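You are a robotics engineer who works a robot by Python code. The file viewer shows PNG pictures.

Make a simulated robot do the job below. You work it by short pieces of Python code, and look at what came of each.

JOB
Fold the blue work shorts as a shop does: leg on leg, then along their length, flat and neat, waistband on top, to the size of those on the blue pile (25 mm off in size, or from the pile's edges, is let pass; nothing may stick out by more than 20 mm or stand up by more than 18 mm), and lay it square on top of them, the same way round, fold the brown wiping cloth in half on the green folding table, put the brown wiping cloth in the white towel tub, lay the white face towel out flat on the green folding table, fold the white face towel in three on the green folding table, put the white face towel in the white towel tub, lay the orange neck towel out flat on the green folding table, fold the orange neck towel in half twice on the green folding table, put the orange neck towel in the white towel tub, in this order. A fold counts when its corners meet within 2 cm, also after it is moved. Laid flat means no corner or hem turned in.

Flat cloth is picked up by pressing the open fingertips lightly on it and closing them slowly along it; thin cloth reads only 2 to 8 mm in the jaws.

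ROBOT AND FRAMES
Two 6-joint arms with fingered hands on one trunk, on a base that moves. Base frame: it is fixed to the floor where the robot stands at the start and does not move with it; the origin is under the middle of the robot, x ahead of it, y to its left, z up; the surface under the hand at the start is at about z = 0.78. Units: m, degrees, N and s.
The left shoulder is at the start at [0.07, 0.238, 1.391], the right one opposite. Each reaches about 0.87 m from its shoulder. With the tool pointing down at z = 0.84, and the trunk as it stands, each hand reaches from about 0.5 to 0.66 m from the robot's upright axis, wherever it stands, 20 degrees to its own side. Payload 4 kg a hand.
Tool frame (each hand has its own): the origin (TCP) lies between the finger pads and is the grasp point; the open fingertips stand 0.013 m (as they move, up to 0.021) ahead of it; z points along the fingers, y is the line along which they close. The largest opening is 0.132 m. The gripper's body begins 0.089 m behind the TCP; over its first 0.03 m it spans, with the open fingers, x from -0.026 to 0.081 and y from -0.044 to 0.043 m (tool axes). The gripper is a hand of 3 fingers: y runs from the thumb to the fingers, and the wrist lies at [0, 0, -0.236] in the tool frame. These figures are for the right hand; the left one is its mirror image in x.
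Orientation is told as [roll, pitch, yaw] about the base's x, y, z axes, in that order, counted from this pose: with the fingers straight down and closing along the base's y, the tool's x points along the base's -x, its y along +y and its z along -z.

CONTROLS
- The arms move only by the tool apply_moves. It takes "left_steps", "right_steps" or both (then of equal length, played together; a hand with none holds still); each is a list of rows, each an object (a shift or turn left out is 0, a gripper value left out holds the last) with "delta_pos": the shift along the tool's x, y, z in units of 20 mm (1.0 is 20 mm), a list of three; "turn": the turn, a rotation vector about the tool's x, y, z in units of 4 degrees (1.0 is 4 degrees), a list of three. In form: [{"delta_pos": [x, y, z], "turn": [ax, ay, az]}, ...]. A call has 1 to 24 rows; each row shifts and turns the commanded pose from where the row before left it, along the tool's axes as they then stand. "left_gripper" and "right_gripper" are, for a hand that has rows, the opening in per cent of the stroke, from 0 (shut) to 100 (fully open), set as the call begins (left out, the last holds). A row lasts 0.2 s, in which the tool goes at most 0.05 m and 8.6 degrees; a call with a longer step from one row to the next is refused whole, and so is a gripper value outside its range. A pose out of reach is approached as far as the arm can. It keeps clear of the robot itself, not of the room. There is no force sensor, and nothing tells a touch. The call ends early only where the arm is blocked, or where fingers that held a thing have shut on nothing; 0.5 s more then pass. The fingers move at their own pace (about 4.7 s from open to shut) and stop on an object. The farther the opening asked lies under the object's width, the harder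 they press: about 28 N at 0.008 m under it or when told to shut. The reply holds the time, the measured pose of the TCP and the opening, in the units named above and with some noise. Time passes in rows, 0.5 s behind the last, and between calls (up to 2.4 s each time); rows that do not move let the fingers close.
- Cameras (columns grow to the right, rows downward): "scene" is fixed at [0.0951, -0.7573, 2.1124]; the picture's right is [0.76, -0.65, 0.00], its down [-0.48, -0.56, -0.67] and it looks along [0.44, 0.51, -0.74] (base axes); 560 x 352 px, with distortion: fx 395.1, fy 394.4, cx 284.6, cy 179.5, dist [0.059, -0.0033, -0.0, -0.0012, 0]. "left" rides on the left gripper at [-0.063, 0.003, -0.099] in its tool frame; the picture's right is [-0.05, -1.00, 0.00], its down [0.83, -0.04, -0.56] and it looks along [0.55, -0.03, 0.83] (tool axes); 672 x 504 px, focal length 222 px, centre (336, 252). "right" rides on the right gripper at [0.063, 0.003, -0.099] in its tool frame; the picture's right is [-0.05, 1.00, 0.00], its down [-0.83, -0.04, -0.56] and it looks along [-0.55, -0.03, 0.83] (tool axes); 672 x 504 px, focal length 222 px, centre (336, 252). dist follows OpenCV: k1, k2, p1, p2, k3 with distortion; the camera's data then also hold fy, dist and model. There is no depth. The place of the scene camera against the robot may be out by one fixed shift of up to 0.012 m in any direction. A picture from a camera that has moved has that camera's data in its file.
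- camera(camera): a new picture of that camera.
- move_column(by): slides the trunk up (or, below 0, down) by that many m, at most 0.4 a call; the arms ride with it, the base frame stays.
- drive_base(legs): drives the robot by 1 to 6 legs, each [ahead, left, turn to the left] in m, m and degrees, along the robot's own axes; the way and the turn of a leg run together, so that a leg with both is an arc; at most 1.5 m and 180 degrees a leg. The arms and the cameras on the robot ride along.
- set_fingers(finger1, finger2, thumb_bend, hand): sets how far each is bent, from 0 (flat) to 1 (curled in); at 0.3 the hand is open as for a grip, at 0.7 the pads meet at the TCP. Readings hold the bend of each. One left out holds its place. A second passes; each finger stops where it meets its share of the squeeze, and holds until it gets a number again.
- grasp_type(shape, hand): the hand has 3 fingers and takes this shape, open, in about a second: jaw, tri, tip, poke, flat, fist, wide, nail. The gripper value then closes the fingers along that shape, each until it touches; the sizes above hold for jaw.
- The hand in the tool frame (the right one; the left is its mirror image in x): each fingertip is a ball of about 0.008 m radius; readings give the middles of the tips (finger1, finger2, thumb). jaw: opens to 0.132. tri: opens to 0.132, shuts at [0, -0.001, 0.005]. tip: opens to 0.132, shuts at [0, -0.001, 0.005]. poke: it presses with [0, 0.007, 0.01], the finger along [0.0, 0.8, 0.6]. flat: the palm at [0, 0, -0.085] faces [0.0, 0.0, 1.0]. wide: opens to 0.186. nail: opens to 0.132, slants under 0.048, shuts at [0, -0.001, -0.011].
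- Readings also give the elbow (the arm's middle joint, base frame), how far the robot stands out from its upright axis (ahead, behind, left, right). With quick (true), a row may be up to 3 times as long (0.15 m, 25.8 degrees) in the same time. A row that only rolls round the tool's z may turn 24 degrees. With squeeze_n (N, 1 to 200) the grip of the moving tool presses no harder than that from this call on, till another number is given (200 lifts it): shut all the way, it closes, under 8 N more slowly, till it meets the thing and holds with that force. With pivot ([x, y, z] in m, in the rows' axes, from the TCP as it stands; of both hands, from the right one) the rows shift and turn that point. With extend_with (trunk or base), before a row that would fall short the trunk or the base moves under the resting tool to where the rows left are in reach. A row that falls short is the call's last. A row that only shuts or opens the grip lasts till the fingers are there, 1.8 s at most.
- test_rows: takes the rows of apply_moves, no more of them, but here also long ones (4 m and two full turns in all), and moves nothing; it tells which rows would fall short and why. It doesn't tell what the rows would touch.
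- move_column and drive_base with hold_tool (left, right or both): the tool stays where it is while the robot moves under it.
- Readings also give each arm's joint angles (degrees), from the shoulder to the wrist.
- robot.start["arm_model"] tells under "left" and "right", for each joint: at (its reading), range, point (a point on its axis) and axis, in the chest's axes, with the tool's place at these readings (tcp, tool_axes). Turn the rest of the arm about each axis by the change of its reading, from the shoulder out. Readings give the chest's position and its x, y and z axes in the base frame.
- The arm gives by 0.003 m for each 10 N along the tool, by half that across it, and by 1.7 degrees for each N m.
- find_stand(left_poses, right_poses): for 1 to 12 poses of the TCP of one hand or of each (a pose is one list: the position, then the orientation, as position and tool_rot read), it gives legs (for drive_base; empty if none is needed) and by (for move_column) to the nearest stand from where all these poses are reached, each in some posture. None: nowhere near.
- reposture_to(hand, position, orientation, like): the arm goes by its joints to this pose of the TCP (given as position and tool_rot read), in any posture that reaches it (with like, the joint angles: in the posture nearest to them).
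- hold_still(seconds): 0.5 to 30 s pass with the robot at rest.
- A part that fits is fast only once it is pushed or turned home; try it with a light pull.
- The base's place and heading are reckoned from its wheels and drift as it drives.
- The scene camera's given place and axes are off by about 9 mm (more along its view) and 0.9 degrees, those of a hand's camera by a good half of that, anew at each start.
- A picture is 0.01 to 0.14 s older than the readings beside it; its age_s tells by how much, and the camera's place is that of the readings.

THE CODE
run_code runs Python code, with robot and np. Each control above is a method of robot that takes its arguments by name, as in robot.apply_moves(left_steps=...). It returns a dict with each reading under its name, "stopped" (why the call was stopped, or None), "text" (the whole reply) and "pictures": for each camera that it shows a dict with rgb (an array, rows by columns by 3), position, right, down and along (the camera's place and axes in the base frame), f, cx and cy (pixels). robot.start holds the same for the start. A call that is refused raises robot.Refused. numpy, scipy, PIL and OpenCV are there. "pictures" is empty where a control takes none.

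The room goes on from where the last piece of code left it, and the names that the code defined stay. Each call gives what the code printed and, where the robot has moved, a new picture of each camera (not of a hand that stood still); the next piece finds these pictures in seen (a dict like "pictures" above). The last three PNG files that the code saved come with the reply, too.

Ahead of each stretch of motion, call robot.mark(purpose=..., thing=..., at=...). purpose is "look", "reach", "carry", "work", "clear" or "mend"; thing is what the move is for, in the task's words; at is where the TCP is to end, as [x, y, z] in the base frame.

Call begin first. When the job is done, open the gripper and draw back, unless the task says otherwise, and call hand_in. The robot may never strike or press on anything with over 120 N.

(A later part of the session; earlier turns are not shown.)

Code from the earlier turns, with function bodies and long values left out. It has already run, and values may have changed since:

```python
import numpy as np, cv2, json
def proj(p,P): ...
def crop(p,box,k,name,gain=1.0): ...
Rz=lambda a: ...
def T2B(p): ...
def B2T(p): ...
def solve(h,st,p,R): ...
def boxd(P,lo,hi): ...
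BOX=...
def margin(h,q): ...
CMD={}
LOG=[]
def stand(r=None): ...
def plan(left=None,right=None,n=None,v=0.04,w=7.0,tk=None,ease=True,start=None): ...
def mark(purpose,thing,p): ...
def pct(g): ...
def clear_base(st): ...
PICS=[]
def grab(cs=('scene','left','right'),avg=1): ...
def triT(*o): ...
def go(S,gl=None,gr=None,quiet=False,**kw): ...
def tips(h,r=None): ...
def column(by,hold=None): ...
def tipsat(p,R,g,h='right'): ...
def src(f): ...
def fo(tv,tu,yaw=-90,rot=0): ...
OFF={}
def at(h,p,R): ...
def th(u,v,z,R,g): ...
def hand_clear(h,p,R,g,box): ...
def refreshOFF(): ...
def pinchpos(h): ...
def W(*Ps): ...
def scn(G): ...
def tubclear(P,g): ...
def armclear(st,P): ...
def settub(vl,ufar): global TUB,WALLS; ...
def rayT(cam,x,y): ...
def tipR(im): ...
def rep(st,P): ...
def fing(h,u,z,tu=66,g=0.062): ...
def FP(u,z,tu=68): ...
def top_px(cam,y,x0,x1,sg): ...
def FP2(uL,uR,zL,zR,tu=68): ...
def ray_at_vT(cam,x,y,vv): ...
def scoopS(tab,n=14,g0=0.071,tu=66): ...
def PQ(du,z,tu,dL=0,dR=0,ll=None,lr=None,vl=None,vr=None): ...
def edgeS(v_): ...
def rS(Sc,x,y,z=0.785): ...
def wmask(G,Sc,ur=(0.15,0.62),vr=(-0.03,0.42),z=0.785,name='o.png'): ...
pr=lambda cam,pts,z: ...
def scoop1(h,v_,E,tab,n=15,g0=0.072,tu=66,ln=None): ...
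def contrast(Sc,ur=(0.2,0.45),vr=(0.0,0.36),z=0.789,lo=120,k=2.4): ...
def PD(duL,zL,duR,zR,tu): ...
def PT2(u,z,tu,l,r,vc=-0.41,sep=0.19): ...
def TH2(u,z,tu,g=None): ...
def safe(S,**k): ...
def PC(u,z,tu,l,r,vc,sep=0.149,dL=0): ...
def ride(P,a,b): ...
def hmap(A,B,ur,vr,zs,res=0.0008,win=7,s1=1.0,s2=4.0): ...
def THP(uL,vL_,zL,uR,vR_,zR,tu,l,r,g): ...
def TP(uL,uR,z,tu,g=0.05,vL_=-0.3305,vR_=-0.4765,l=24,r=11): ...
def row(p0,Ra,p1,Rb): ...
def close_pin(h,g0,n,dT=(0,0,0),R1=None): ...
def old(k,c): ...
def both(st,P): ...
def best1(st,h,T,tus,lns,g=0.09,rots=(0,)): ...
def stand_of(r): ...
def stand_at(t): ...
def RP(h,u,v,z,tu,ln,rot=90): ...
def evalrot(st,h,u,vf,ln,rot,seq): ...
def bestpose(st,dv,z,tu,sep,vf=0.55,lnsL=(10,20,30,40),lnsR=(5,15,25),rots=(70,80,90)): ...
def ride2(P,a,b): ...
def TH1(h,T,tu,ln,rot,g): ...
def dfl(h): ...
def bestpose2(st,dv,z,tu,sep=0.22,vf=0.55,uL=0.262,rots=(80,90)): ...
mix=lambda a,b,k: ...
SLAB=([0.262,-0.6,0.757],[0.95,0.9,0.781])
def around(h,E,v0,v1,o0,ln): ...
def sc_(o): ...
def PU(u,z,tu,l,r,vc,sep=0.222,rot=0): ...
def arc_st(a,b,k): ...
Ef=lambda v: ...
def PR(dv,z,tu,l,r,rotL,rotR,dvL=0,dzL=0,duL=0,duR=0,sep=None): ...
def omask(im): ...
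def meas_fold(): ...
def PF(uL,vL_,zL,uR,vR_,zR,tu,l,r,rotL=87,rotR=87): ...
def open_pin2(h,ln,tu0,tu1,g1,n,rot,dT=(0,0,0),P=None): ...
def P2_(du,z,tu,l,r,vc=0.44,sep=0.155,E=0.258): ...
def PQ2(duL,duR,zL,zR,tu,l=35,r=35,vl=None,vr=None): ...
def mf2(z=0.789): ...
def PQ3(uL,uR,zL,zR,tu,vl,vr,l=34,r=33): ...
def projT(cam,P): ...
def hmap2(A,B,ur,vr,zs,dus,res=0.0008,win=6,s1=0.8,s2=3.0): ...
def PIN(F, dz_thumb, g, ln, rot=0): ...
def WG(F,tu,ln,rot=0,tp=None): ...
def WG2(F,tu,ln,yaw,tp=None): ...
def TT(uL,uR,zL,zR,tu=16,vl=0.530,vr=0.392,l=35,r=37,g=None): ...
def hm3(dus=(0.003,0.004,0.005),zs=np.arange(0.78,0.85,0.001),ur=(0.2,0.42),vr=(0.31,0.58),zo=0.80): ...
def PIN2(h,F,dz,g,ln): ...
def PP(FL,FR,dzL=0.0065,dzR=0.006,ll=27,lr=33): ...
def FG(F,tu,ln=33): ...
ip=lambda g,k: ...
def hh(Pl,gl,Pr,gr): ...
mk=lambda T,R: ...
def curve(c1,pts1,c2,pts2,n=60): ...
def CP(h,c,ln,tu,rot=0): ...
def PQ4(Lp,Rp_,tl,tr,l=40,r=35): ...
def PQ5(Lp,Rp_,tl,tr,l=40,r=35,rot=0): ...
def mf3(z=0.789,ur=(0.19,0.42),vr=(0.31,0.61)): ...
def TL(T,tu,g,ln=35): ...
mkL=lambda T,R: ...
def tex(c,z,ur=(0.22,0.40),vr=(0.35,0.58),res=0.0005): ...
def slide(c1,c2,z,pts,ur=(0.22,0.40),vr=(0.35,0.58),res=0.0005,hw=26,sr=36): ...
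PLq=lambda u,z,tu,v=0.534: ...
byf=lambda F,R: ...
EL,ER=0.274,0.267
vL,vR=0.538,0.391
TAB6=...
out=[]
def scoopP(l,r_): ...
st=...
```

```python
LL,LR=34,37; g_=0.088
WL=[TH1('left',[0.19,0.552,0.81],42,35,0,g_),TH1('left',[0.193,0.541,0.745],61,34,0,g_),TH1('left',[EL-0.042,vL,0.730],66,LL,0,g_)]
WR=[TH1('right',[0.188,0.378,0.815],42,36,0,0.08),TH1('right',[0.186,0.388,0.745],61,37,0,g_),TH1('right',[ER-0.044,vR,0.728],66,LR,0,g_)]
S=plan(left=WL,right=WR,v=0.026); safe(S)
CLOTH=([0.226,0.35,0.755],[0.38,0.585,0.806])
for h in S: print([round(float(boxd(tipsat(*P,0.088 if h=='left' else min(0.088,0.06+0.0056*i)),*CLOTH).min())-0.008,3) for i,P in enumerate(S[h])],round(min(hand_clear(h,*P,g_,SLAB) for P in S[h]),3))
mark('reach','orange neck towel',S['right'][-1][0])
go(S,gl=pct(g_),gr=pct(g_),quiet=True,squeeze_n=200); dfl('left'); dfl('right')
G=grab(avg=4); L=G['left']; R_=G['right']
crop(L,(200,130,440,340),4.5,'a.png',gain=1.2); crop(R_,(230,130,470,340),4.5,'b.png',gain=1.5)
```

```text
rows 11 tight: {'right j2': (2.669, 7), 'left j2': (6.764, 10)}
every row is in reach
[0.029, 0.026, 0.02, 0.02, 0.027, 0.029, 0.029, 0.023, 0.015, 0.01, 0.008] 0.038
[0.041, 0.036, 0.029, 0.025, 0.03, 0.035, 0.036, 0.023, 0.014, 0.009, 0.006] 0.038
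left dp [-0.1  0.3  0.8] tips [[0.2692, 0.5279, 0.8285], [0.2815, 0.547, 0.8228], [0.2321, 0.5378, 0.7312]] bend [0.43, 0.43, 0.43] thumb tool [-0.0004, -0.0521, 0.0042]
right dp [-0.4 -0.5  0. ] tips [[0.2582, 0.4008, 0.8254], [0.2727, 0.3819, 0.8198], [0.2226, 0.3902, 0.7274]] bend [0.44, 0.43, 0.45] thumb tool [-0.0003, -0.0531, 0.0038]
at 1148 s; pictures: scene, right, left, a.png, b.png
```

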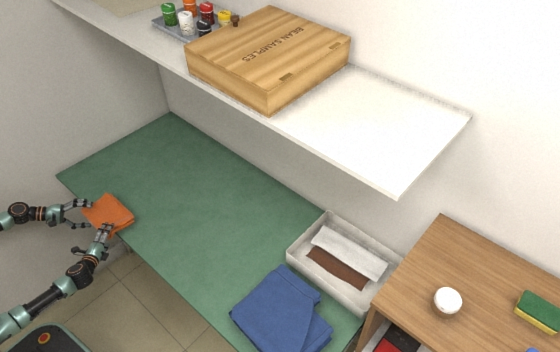

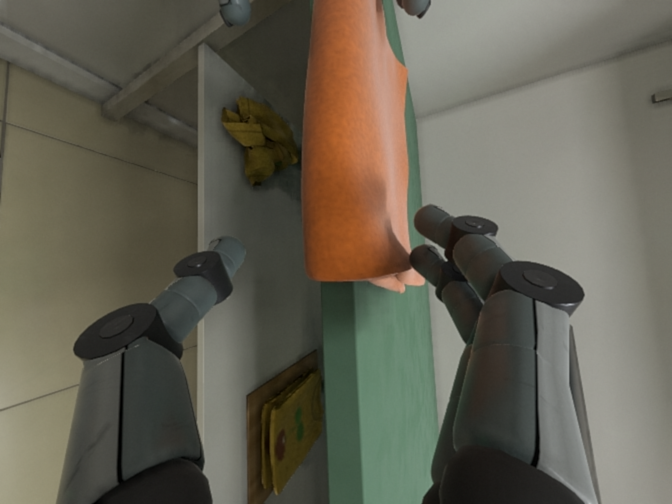

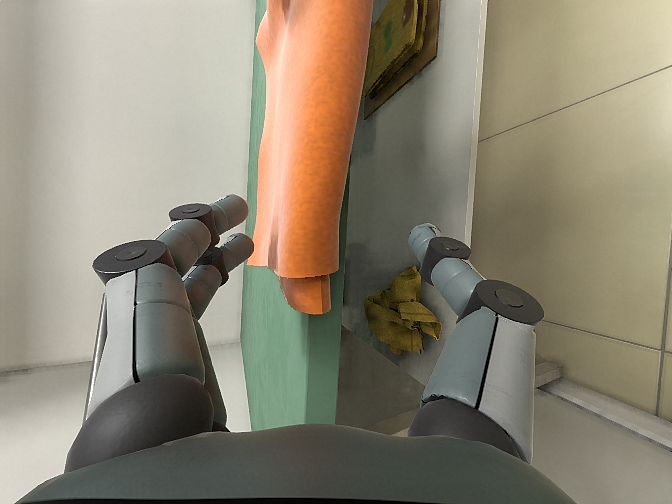

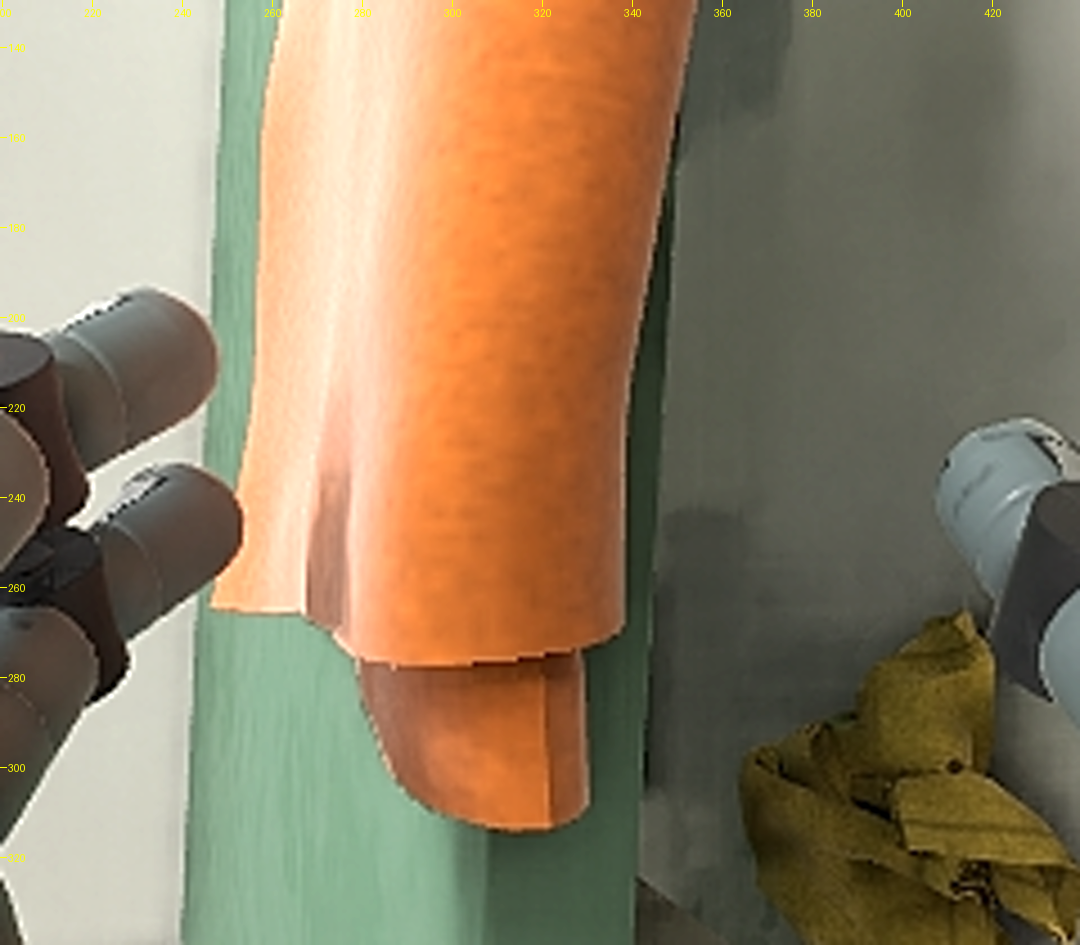

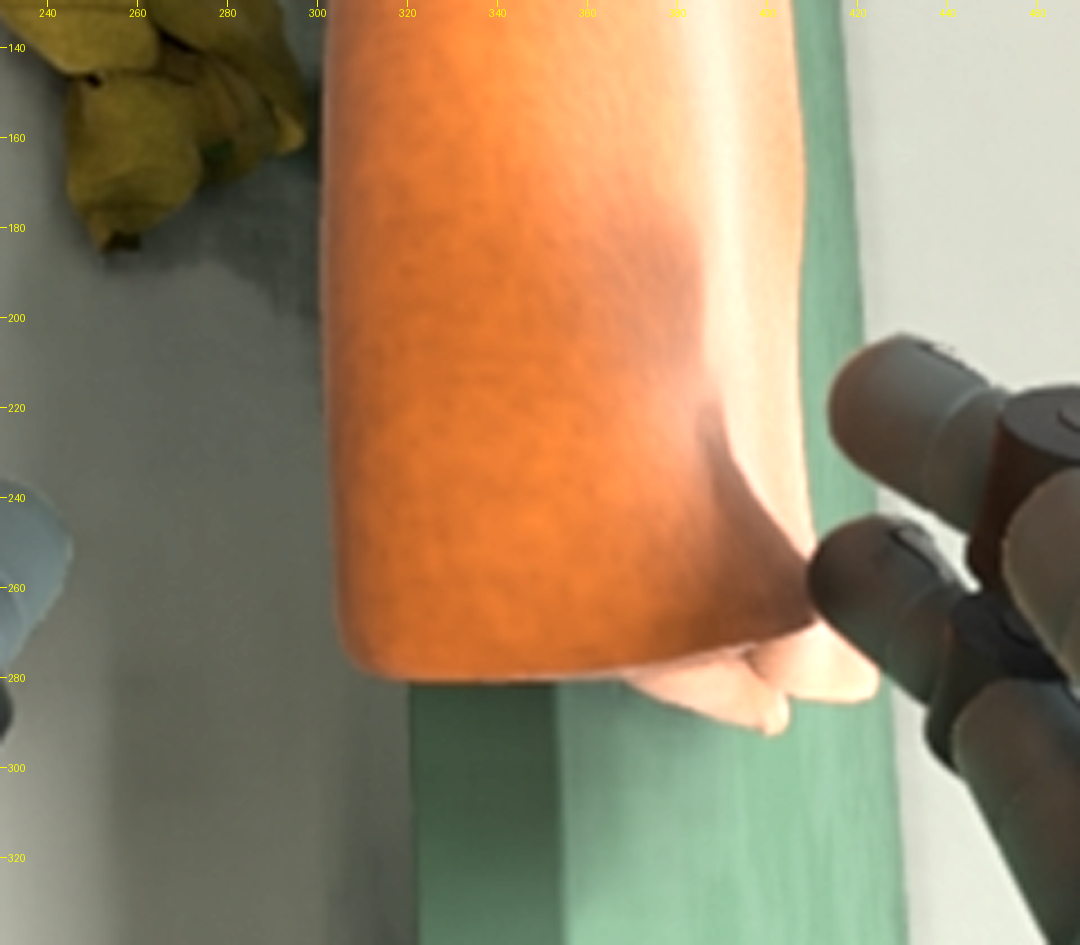

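```python
n=len(PICS); Lo,Ro=old(n-2,'left'),old(n-2,'right')
print('R edge',pr(R_,[(320.5,300),(324,400),(329,495)],0.757),pr(R_,[(354,300),(358,400),(361,495)],0.78))
print('L edge',pr(L,[(343.5,290),(340.5,350),(337,420)],0.757))
for x in(330,345,360): print('R end',x,triT((R_,x,280.5-(x-345)*0.1 if x>345 else 281),(Ro,161,251)))
for x in(295,305,315): print('L end',x,triT((L,x,277.3),(Lo,482,224)))
```

```text
R edge [[0.261, 0.36], [0.26, 0.3], [0.26, 0.246]] [[0.26, 0.361], [0.258, 0.306], [0.255, 0.26]]
L edge [[0.275, 0.574], [0.275, 0.615], [0.276, 0.663]]
R end 330 (array([0.2261, 0.3761, 0.7831]), array([0.0014, 0.0014]))
R end 345 (array([0.2278, 0.3758, 0.7894]), array([0.0014, 0.0014]))
R end 360 (array([0.2296, 0.376 , 0.7956]), array([0.001, 0.001]))
L end 295 (array([0.2373, 0.5605, 0.8015]), array([0.0004, 0.0004]))
L end 305 (array([0.2363, 0.5601, 0.7973]), array([0.0002, 0.0002]))
L end 315 (array([0.2353, 0.5598, 0.793 ]), array([0.0001, 0.0001]))
at 1148 s; pictures: none, as the robot has not moved
```

```python
EL,ER=0.275,0.261; vL,vR=0.540,0.393
TL6=TAB6.copy(); TL6[:,1]-=0.002
TR6=TAB6.copy(); TR6[:,1]=[-0.007,-0.009,-0.012,-0.013,-0.014,-0.014,-0.014,-0.014]; TR6[:,2]-=0.001
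Pp={'left':th(EL-0.010,vL,0.731,fo(-LL,66),g_),'right':th(ER-0.007,vR,0.730,fo(LR,66),g_)}
S0=plan(**W(Pp),n=4)
S={'left':scoop1('left',vL,EL,TL6,n=15,g0=0.088),'right':scoop1('right',vR,ER,TR6,n=15,g0=0.088)}
gs=[max(0.004,0.088-0.0056*(i+0.5)) for i in range(15)]
for h,E in(('left',EL),('right',ER)):
    bx=([E,-1,0.757],[1,1,0.781]); print(h,round(min(hand_clear(h,*P,g,bx) for P,g in zip(S[h],gs)),4),round(min(tipsat(*P,g)[:2,2].min() for P,g in zip(S[h],gs)),4))
safe({h:S0[h]+S[h] for h in S})
go(S0,quiet=True)
go({h:S[h][:11] for h in S},gl=pct(0.024),gr=pct(0.024),quiet=True); dfl('left'); dfl('right')
S2={h:[S[h][11],S[h][11],S[h][12],S[h][12],S[h][13],S[h][13],S[h][13],S[h][13]] for h in S}
go(S2,gl=0,gr=0,squeeze_n=2); refreshOFF(); dfl('left'); dfl('right')
G=grab(avg=3); L=G['left']; R_=G['right']
crop(L,(220,130,440,340),4.5,'a.png',gain=1.2); crop(R_,(230,130,450,340),4.5,'b.png',gain=1.5)
```

```text
left 0.0175 0.8082
right 0.0146 0.807
rows 19 tight: {'left j2': (6.81, 14), 'right j2': (3.666, 18)}
every row is in reach
left dp [-0.8  0.4  0. ] tips [[0.2646, 0.5297, 0.8187], [0.2773, 0.5493, 0.8128], [0.2566, 0.5402, 0.7872]] bend [0.67, 0.67, 0.63] thumb tool [-0.0003, -0.019, 0.0038]
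right dp [-0.6  0.3 -0.2] tips [[0.257, 0.4045, 0.8217], [0.2712, 0.3843, 0.8162], [0.2466, 0.3935, 0.7834]] bend [0.65, 0.64, 0.63] thumb tool [0.0003, -0.0218, 0.0037]
left at [0.2587 0.5426 0.804 ] off cmd mm [-0.2  0.3  0. ] gap 0.0128 bend [0.68, 0.68, 0.64] q [-3.9, -3.3, 0.0, 91.4, 60.2, -43.4, -57.9]
right at [0.2492 0.3909 0.8027] off cmd mm [-0.9  0.3 -0.2] gap 0.0214 bend [0.65, 0.64, 0.63] q [-10.1, -5.7, 0.0, 96.3, 58.6, -37.8, -56.6]
stand [-0.297  0.427  4.2    1.249] clock 1153.5 stopped None
left dp [-0.2  0.3  0. ] tips [[0.2613, 0.5296, 0.8164], [0.2742, 0.5496, 0.8108], [0.2548, 0.54, 0.7855]] bend [0.68, 0.68, 0.64] thumb tool [0.0001, -0.0185, 0.0047]
right dp [-0.9  0.3 -0.2] tips [[0.2533, 0.4045, 0.8199], [0.267, 0.3842, 0.8148], [0.2437, 0.3923, 0.7818]] bend [0.65, 0.64, 0.63] thumb tool [-0.001, -0.0213, 0.0035]
at 1154 s; pictures: scene, right, left, a.png, b.png
```

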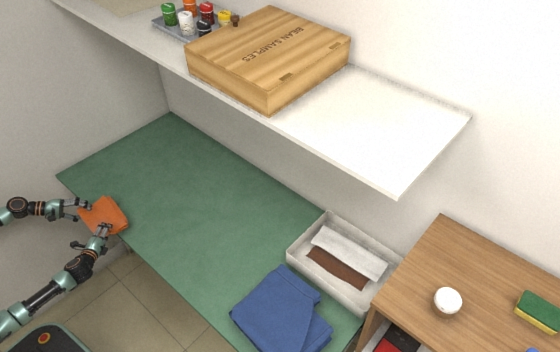

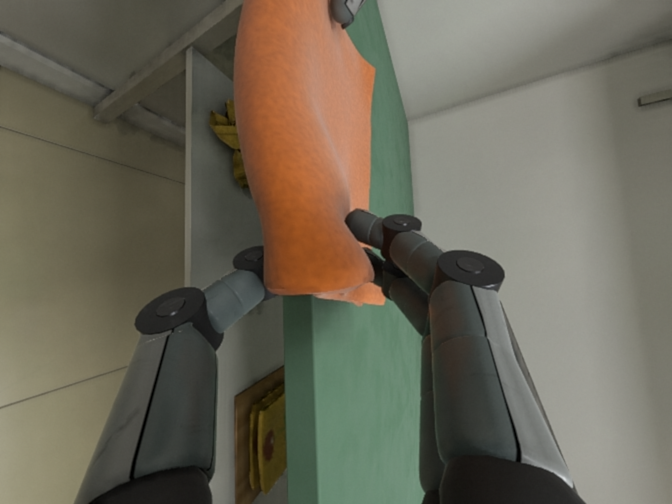

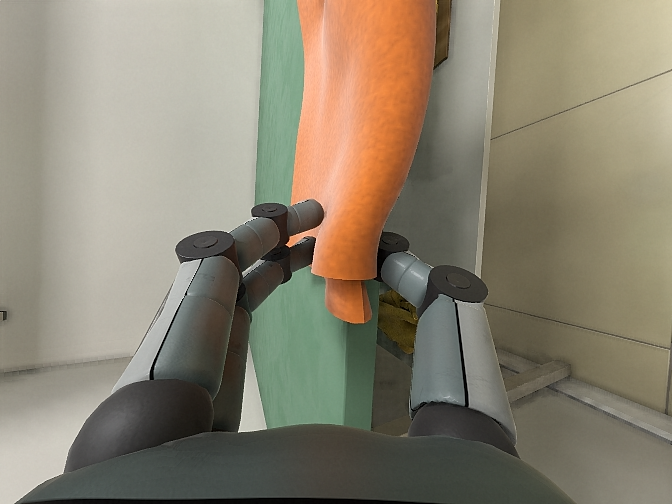

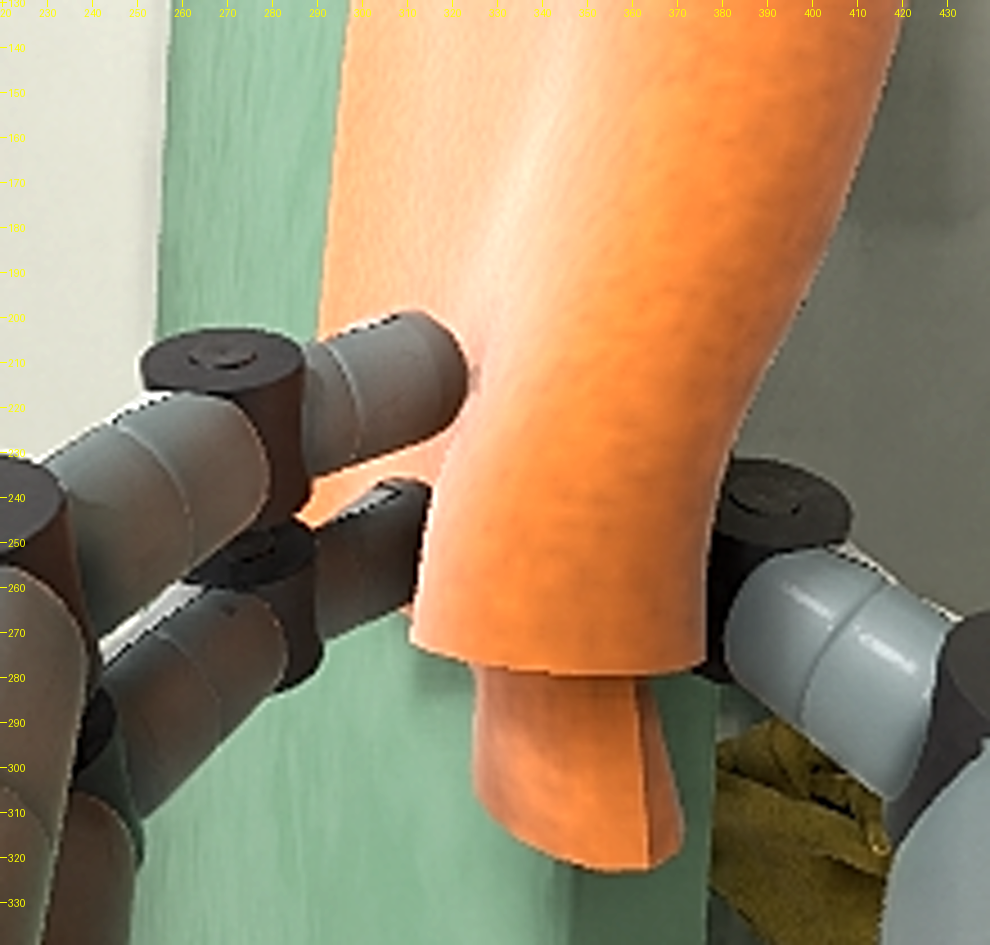

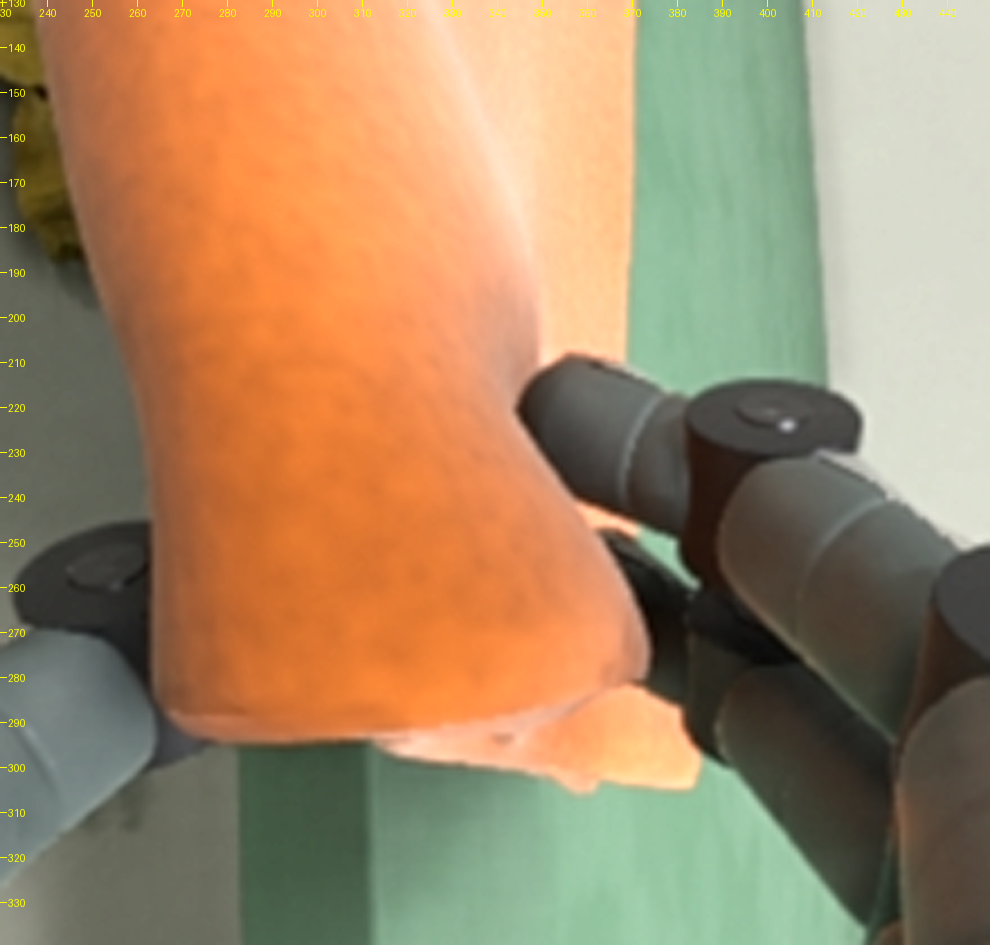

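```python
r=go({'right':[CMD['right']]*5},gr=0,squeeze_n=5); refreshOFF(); dfl('left'); dfl('right'); print(r['text'][-600:])
G=grab(avg=3); L=G['left']; R_=G['right']
crop(R_,(230,130,450,340),4.5,'b.png',gain=1.5)
```

```text
left at [0.2588 0.5426 0.8041] off cmd mm [-0.1  0.3  0.1] gap 0.0134 bend [0.68, 0.68, 0.64] q [-3.9, -3.3, 0.0, 91.4, 60.2, -43.4, -57.9]
right at [0.2493 0.3909 0.8027] off cmd mm [-0.8  0.3 -0.2] gap 0.0202 bend [0.65, 0.64, 0.63] q [-10.1, -5.7, 0.0, 96.3, 58.7, -37.8, -56.6]
stand [-0.297  0.427  4.2    1.249] clock 1154.6 stopped None
left dp [-0.1  0.3  0.1] tips [[0.261, 0.5302, 0.816], [0.2729, 0.5492, 0.8097], [0.2549, 0.54, 0.7856]] bend [0.68, 0.68, 0.64] thumb tool [0.0001, -0.0185, 0.0047]
right dp [-0.8  0.3 -0.2] tips [[0.2524, 0.4035, 0.8185], [0.267, 0.3842, 0.8153], [0.2449, 0.3931, 0.7826]] bend [0.65, 0.64, 0.63] thumb tool [-0.0008, -0.0201, 0.0046]
, -47.9]
right_finger_gap: 0.0202
right_shape: jaw
right_bend: [0.65, 0.64, 0.63]
right_fingertips: [[0.0122, 0.0157, 0.0048], [-0.0121, 0.0187, 0.0049], [-0.0008, -0.0201, 0.0046]]
right_joint angles: [-10.1, -5.7, 0.0, 96.3, 58.7, -37.8, -56.6]
right_elbow: [-0.264, 0.192, 0.93]
right joints allow a turn about the tool's z of: [230.0, -110.0]
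trunk travel left (down, up): [-0.695, 0.245]
robot x, y, heading: [-0.3501, 0.384, 11.7]
stands out: [0.59, 0.27, 0.3, 0.3]
chest position: [-0.3473, 0.3847, 1.2492]
chest axes: [[0.9784, 0.2066, -0.0016], [-0.2066, 0.9784, 0.0], [0.0016, 0.0004, 1.0]]
at 1155 s; pictures: scene, b.png
```

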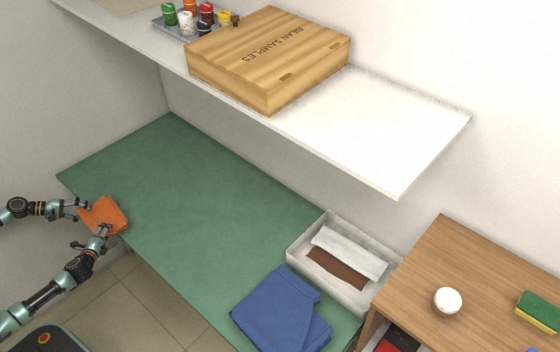

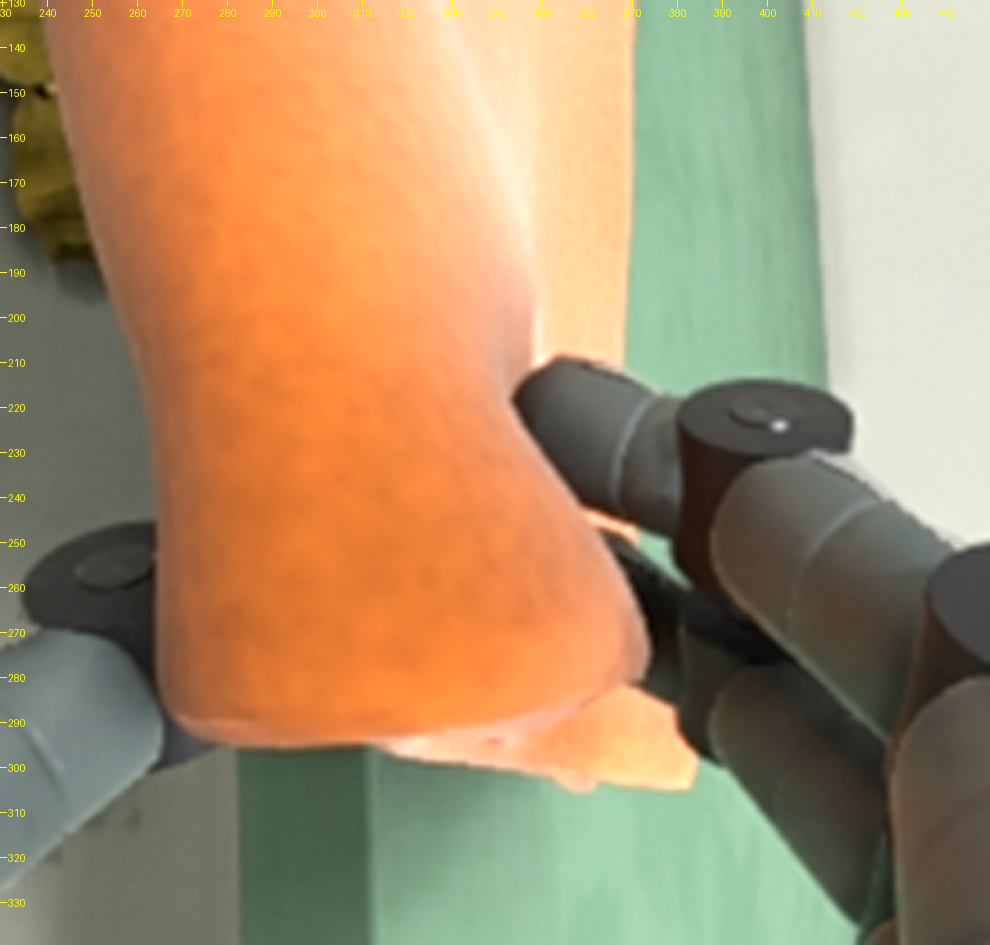

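```python
print(pinchpos('left'),pinchpos('right'))
def PCR(u,vc,z,tu,l,r,rot=0,sep=0.1465,dz=0):
    d=Rz(rot)@np.array([0,sep/2,0]); c=np.array([u,vc,z])
    return {'left':at('left',c+d+[0,0,dz],fo(-l,tu,rot=rot)),'right':at('right',c-d,fo(r,tu,rot=rot))}
Ws=[PCR(0.266,0.4665,0.83,64,31,40,-3.2),PCR(0.298,0.464,0.875,59,31,39,-2.5),PCR(0.345,0.46,0.925,54,31,35,-1),PCR(0.385,0.455,0.975,50,31,29,1.5)]
S=plan(**W(*Ws),v=0.018); safe(S)
mark('carry','orange neck towel',[0.71,-0.47,0.82])
go(S,quiet=True); refreshOFF(); dfl('left'); dfl('right')
G=grab(avg=4); L=G['left']; R_=G['right']
crop(G['scene'],(70,110,190,230),8,'c.png',gain=1.2)
```

```text
[0.2609 0.5398 0.7992] [0.2523 0.3935 0.7998]
rows 18 tight: {'left j2': (2.26, 12), 'right j2': (3.254, 4)}
every row is in reach
left dp [-0.6 -0.1  0. ] tips [[0.3877, 0.5183, 0.9908], [0.3963, 0.5381, 0.9822], [0.3729, 0.5281, 0.9636]] bend [0.68, 0.68, 0.64] thumb tool [0.0001, -0.0185, 0.0047]
right dp [-1.5 -0.7 -0.5] tips [[0.3914, 0.3922, 0.9917], [0.4016, 0.3716, 0.9844], [0.3735, 0.3805, 0.9602]] bend [0.65, 0.64, 0.63] thumb tool [-0.0008, -0.0201, 0.0046]
at 1159 s; pictures: scene, right, left, c.png
```

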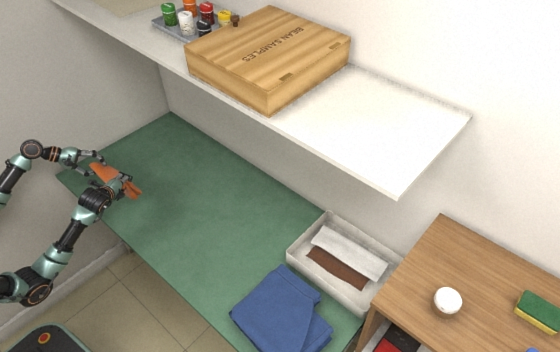

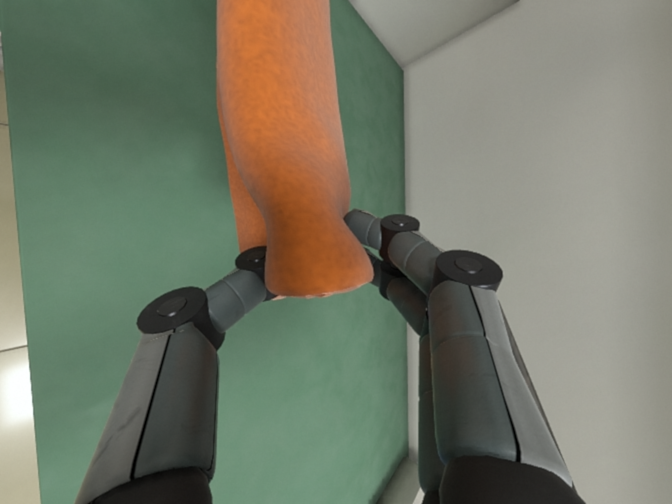

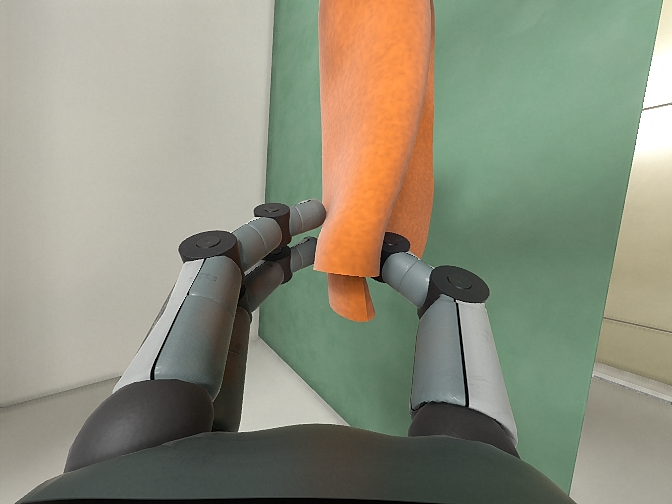

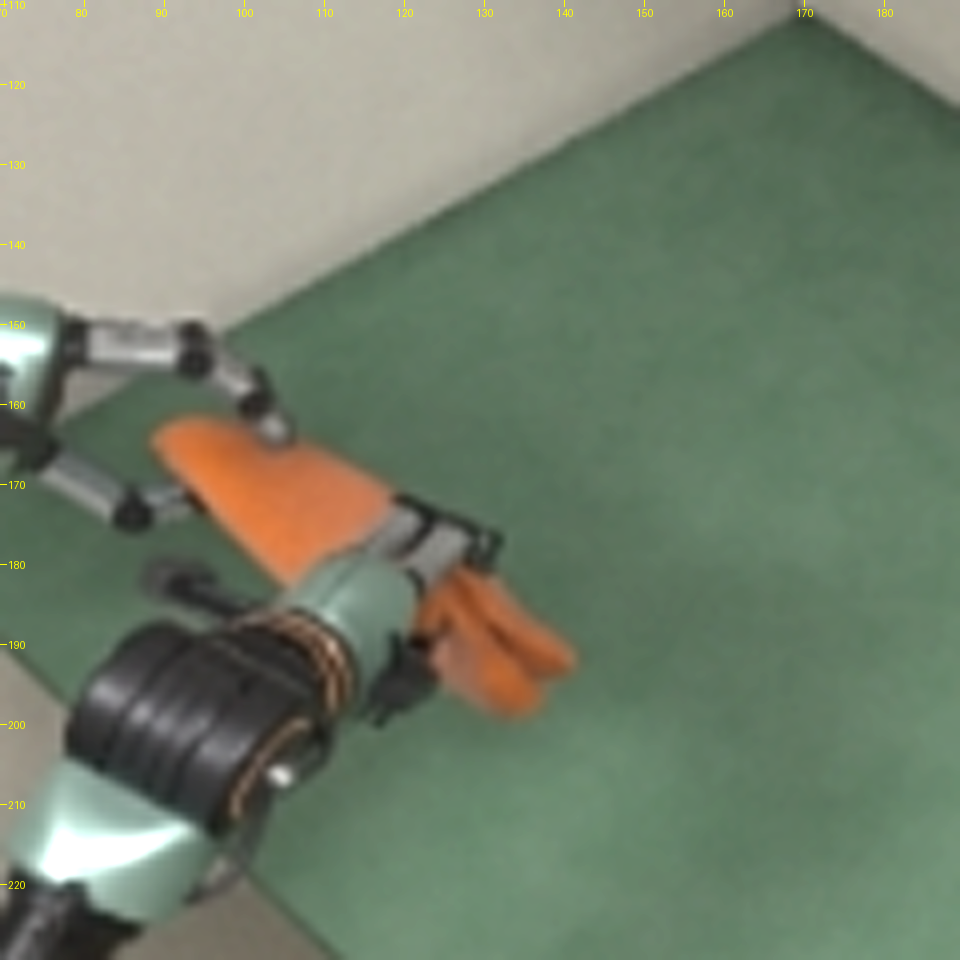

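```python
Sc=scn(G); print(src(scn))
print('tips px',[np.round(np.ravel(proj(Sc,T2B(t))),1).tolist() for t in tips('left')],'seen inner finger ~(104,166)')
print('inner finger',pr(Sc,[(104,166)],0.9908),tips('left')[0])
print('tub rim',pr(Sc,[(286,251),(328,211),(363,316)],0.855),'cab',pr(Sc,[(371,301.5),(440.5,214)],1.15),'table corner',pr(Sc,[(169.5,110.5)],0.781))
print('walls L cam',pr(L,[(274,2),(259,340),(340,420)],0.781),'edge',pr(L,[(660,20),(600,330),(572,490)],0.781))
for k,(t,o) in enumerate(PICS):
    if 'scene' in o and 780<t<900: print(k,round(t),end='; ')
```

```text
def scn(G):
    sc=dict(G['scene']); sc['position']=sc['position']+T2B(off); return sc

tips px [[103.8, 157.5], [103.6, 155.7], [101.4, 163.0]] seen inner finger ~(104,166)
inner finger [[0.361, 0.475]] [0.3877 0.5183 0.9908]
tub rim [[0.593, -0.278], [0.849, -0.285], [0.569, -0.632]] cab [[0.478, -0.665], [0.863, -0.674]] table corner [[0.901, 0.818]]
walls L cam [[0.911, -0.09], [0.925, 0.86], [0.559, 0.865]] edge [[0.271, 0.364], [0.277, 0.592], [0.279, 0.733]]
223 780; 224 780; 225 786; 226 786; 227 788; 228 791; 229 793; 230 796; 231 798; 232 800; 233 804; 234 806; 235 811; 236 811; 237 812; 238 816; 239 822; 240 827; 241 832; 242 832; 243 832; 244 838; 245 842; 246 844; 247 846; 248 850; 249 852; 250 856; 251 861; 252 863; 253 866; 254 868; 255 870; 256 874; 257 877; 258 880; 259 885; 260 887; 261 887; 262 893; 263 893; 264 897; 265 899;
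at 1159 s; pictures: none, as the robot has not moved
```

```python
settub(-0.230,0.864); BOX['cab']=([0.47,-2,0],[1,-0.62,1.15])
def mintu(st,u,z,l,v=-0.332,h='left'):
    for tu in range(-10,50,2):
        P={h:at(h,[u,v,z],fo(-l if h=='left' else l,tu))}; q=solve(h,st,*P[h])
        if q is not None and margin(h,q).min()>4: return tu
for st in ([-0.05,-0.345,0,1.16],[-0.025,-0.345,0,1.16],[-0.025,-0.345,0,1.08],[-0.03,-0.33,-5,1.16],[-0.03,-0.33,-5,1.10],[-0.02,-0.30,-8,1.16],[0.03,-0.26,0,1.16]):
    st=np.array(st); o=[]
    for (u,z,tu) in[(0.77,0.91,52),(0.745,0.855,47),(0.715,0.825,40)]:
        P=PC(u,z,tu,31,13,-0.402,sep=0.1465); b=both(st,P); a=armclear(st,P); o.append((b and b[0],a))
    print(st.tolist(),[mintu(st,u,0.835,31) for u in(0.69,0.71,0.73)],o)
```

```text
[-0.05, -0.345, 0.0, 1.16] [18, 24, 30] [(9.6, ('cab', 0.029)), (8.5, ('cab', 0.029)), (7.3, ('pile', 0.03))]
[-0.025, -0.345, 0.0, 1.16] [10, 16, 22] [(7.2, ('cab', 0.031)), (5.8, ('pile', 0.015)), (4.7, ('pile', 0.01))]
[-0.025, -0.345, 0.0, 1.08] [6, 12, 18] [(7.9, ('pile', -0.019)), (6.2, ('pile', -0.044)), (4.9, ('pile', -0.052))]
[-0.03, -0.33, -5.0, 1.16] [6, 12, 18] [(7.2, ('cab', 0.031)), (6.0, ('cab', 0.031)), (5.2, ('cab', 0.031))]
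[-0.03, -0.33, -5.0, 1.1] [4, 8, 14] [(7.8, ('pile', 0.015)), (6.4, ('pile', -0.008)), (5.5, ('pile', -0.015))]
[-0.02, -0.3, -8.0, 1.16] [2, 6, 12] [(7.1, ('cab', 0.031)), (5.9, ('cab', 0.031)), (5.2, ('cab', 0.031))]
[0.03, -0.26, 0.0, 1.16] [None, None, None] [(-7.9, ('pile', -0.009)), (-9.3, ('pile', -0.024)), (-10.8, ('pile', -0.027))]
at 1159 s; pictures: none, as the robot has not moved
```

```python
sts=set()
for r in LOG:
    x,y,hd=r['robot x, y, heading']; p=B2T(np.array([x,y,0])); sts.add((round(p[0],2),round(p[1],2),round(hd-7.5)))
print(sorted(sts,key=lambda s_:-s_[0])[:14])
st0=stand(); tgt=np.array([-0.03,-0.305,-8,1.16])
Pt=PC(0.695,0.99,48,31,13,-0.398,sep=0.1465)
Pc=ride2(Pt,tgt,st0); print({h:(Pc[h][0]+Pc[h][1]@OFF[h]).round(3) for h in Pc},both(st0,Pc),rep(st0,Pc))
st1=st0.copy(); st1[3]=1.16
for k in(0,0.25,0.5,0.75,0.9,1):
    st=arc_st(st1,tgt,k); P=ride2(Pt,tgt,st); print(st.round(3),armclear(st,P),clear_base(st),[(P[h][0]+P[h][1]@OFF[h]).round(3).tolist() for h in P])
```

```text
[(np.float64(0.2), np.float64(0.52), -21), (np.float64(0.2), np.float64(0.32), -21), (np.float64(0.18), np.float64(0.18), -33), (np.float64(0.12), np.float64(0.01), 60), (np.float64(0.12), np.float64(-0.15), 61), (np.float64(0.1), np.float64(0.42), -2), (np.float64(0.03), np.float64(0.06), 1), (np.float64(0.0), np.float64(0.0), -7), (np.float64(-0.02), np.float64(0.45), 11), (np.float64(-0.05), np.float64(-0.36), 1), (np.float64(-0.05), np.float64(-0.36), 0), (np.float64(-0.09), np.float64(0.32), 27), (np.float64(-0.09), np.float64(0.15), -3), (np.float64(-0.12), np.float64(0.5), 8)]
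{'left': array([0.417, 0.56 , 1.079]), 'right': array([0.448, 0.417, 1.079])} (3.0, 'arms', 0.068) l:[41, -9, 91, 16, -82, 2] m7 r:[47, -14, 82, 4, -83, -6] m2
[-0.295  0.426  4.2    1.16 ] ('leftwall', 0.103) {'col': 0.5508203300655501, 'wall': 0.15032287149048662, 'rightleg': 1} [[0.417, 0.56, 0.99], [0.448, 0.417, 0.99]]
[-0.215  0.249  1.15   1.16 ] ('table', 0.16) {'col': 0.4769366968995384, 'wall': 0.33719125986928017, 'rightleg': 1} [[0.504, 0.345, 0.99], [0.528, 0.2, 0.99]]
[-0.143  0.068 -1.9    1.16 ] ('table', 0.112) {'col': 0.4039014058317281, 'wall': 0.5160897643863959, 'rightleg': 1} [[0.58, 0.125, 0.99], [0.595, -0.021, 0.99]]
[-0.082 -0.117 -4.95   1.16 ] ('pile', 0.069) {'col': 0.3353235306553879, 'wall': 0.6914839504645622, 'rightleg': 1} [[0.643, -0.098, 0.99], [0.651, -0.245, 0.99]]
[-0.049 -0.23  -6.78   1.16 ] ('pile', 0.057) {'col': 0.29890307281323747, 'wall': 0.7984928804959679, 'rightleg': 1} [[0.676, -0.234, 0.99], [0.679, -0.38, 0.99]]
[-0.03  -0.305 -8.     1.16 ] ('cab', 0.035) {'col': 0.27661553893743884, 'wall': 0.8705034970692735, 'rightleg': -0.059496502930726614} [[0.695, -0.325, 0.99], [0.695, -0.471, 0.99]]
at 1159 s; pictures: none, as the robot has not moved
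```

```python
tgt=np.array([-0.032,-0.292,-8,1.16]); st1=stand().copy(); st1[3]=1.16
Pt=PC(0.70,0.99,49,31,15,-0.387,sep=0.1465); Pc=ride2(Pt,tgt,st1)
print(both(st1,{h:CMD[h] for h in CMD}),rep(st1,{h:CMD[h] for h in CMD}),both(st1,Pc),rep(st1,Pc))
Sx=plan(**W(Pc),v=0.012,w=2.5); print(len(Sx['left']),[both(st1,{h:Sx[h][i] for h in Sx}) for i in range(0,len(Sx['left']),2)])
```

```text
(5.0, 'arms', 0.102) l:[36, -10, 96, 24, -84, -7] m4 r:[33, -7, 102, 20, -85, -2] m6 (4.8, 'arms', 0.072) l:[41, -9, 89, 16, -80, 1] m7 r:[47, -13, 81, 8, -81, -7] m4
10 [(5.1, 'arms', 0.101), (5.5, 'arms', 0.094), (5.1, 'arms', 0.086), (4.8, 'arms', 0.079), (4.8, 'arms', 0.073)]
at 1159 s; pictures: none, as the robot has not moved
```

```python
r=column(1.16-stand()[3],hold='both')
S=plan(**W(Pc),v=0.012,w=2.5); safe(S); go(S,quiet=True); refreshOFF(); dfl('left'); dfl('right')
G=grab(avg=4); L=G['left']; R_=G['right']
crop(G['scene'],(70,100,190,220),8,'c.png',gain=1.2)
```

```text
left at [0.381  0.5307 0.981 ] off cmd mm [0. 0. 0.] gap 0.0134 bend [0.68, 0.68, 0.64] q [35.6, -10.3, 0.0, 96.8, 23.3, -85.1, -7.1]
right at [0.3832 0.3795 0.9788] off cmd mm [0. 0. 0.] gap 0.0198 bend [0.65, 0.64, 0.63] q [32.0, -6.6, 0.0, 103.8, 20.7, -85.6, -2.0]
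stand [-0.295  0.427  4.2    1.161] clock 1161.7 stopped None
rows 10 tight: {'left j2': (5.042, 0), 'right j2': (4.813, 7)}
every row is in reach
left dp [-0.2  0.1 -0.8] tips [[0.4317, 0.5512, 1.0049], [0.4362, 0.5723, 0.9961], [0.4148, 0.558, 0.978]] bend [0.68, 0.68, 0.64] thumb tool [0.0001, -0.0185, 0.0047]
right dp [ 0.3  0.  -0.6] tips [[0.4626, 0.4303, 1.0048], [0.4725, 0.4086, 1.0011], [0.4443, 0.4136, 0.9758]] bend [0.65, 0.64, 0.63] thumb tool [-0.0008, -0.0201, 0.0046]
at 1164 s; pictures: scene, right, left, c.png
```

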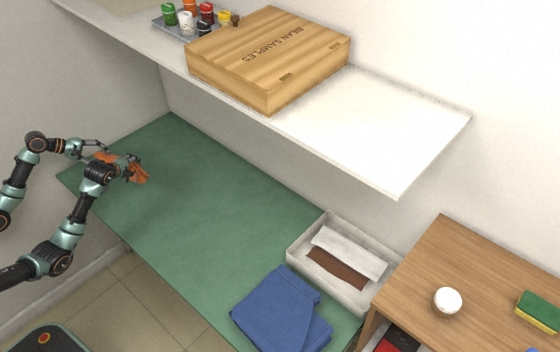

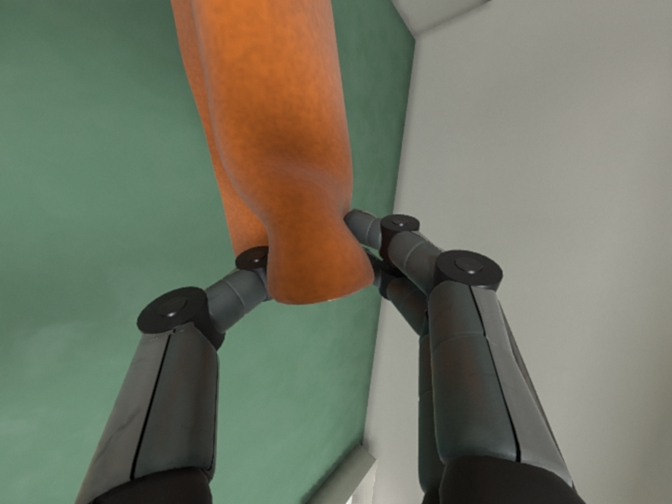

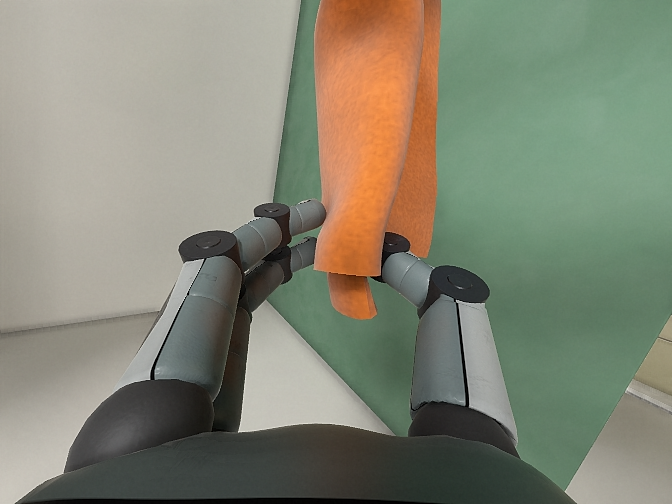

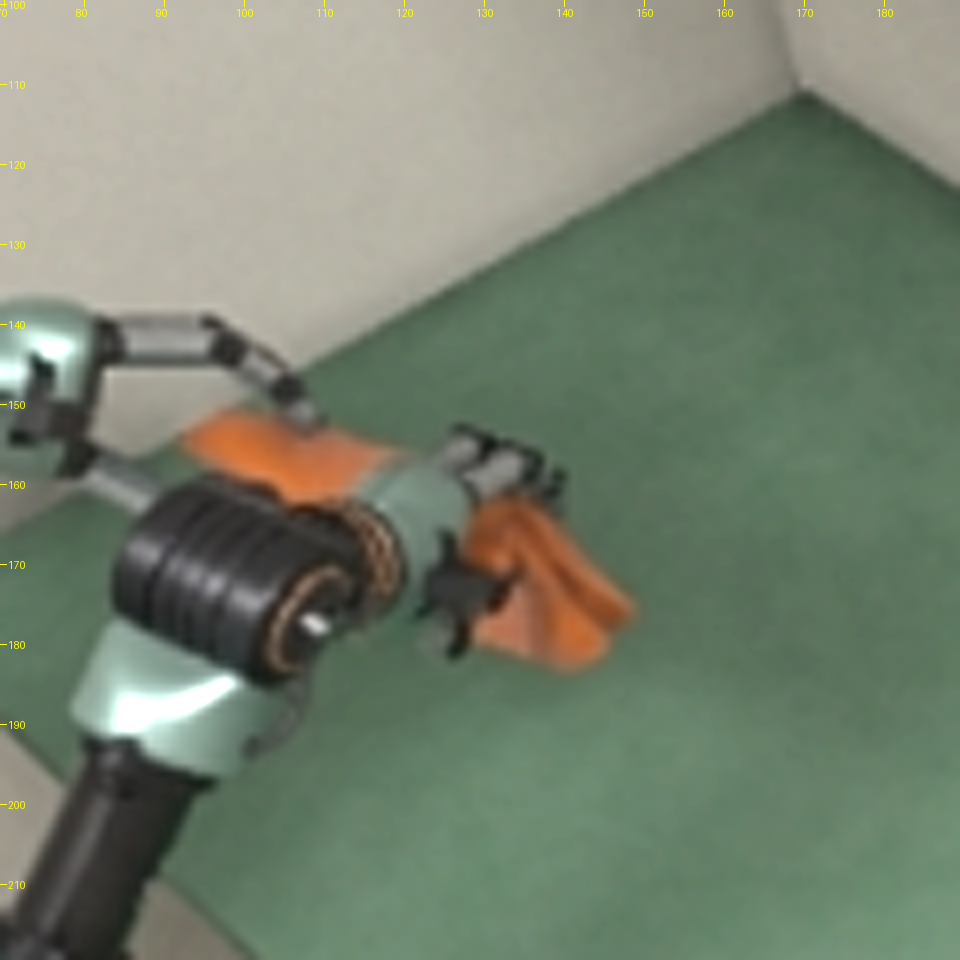

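```python
crop(L,(370,180,470,290),9,'a.png',gain=1.2)
for nm,(c,x,y,h) in {'A':(L,429,257,'left')}.items():
    o,d=rayT(c,x,y)
    for t in(0.17,0.18,0.19,0.20,0.21,0.22): X=o+d/np.linalg.norm(d)*t; print(t,X.round(3),(X-pinchpos(h)).round(3),np.linalg.norm(X-pinchpos(h)).round(3))
print('right end low',triT((L,440,2),(R_,235,250)))
```

```text
0.17 [0.402 0.567 0.919] [-0.023  0.008 -0.071] 0.075
0.18 [0.406 0.569 0.909] [-0.019  0.009 -0.08 ] 0.082
0.19 [0.41 0.57 0.9 ] [-0.015  0.01  -0.089] 0.091
0.2 [0.413 0.572 0.891] [-0.011  0.012 -0.098] 0.099
0.21 [0.417 0.573 0.882] [-0.007  0.013 -0.107] 0.108
0.22 [0.421 0.574 0.873] [-0.003  0.014 -0.116] 0.117
right end low (array([0.4359, 0.4062, 0.9262]), array([0.0011, 0.0011]))
at 1164 s; pictures: a.png
```

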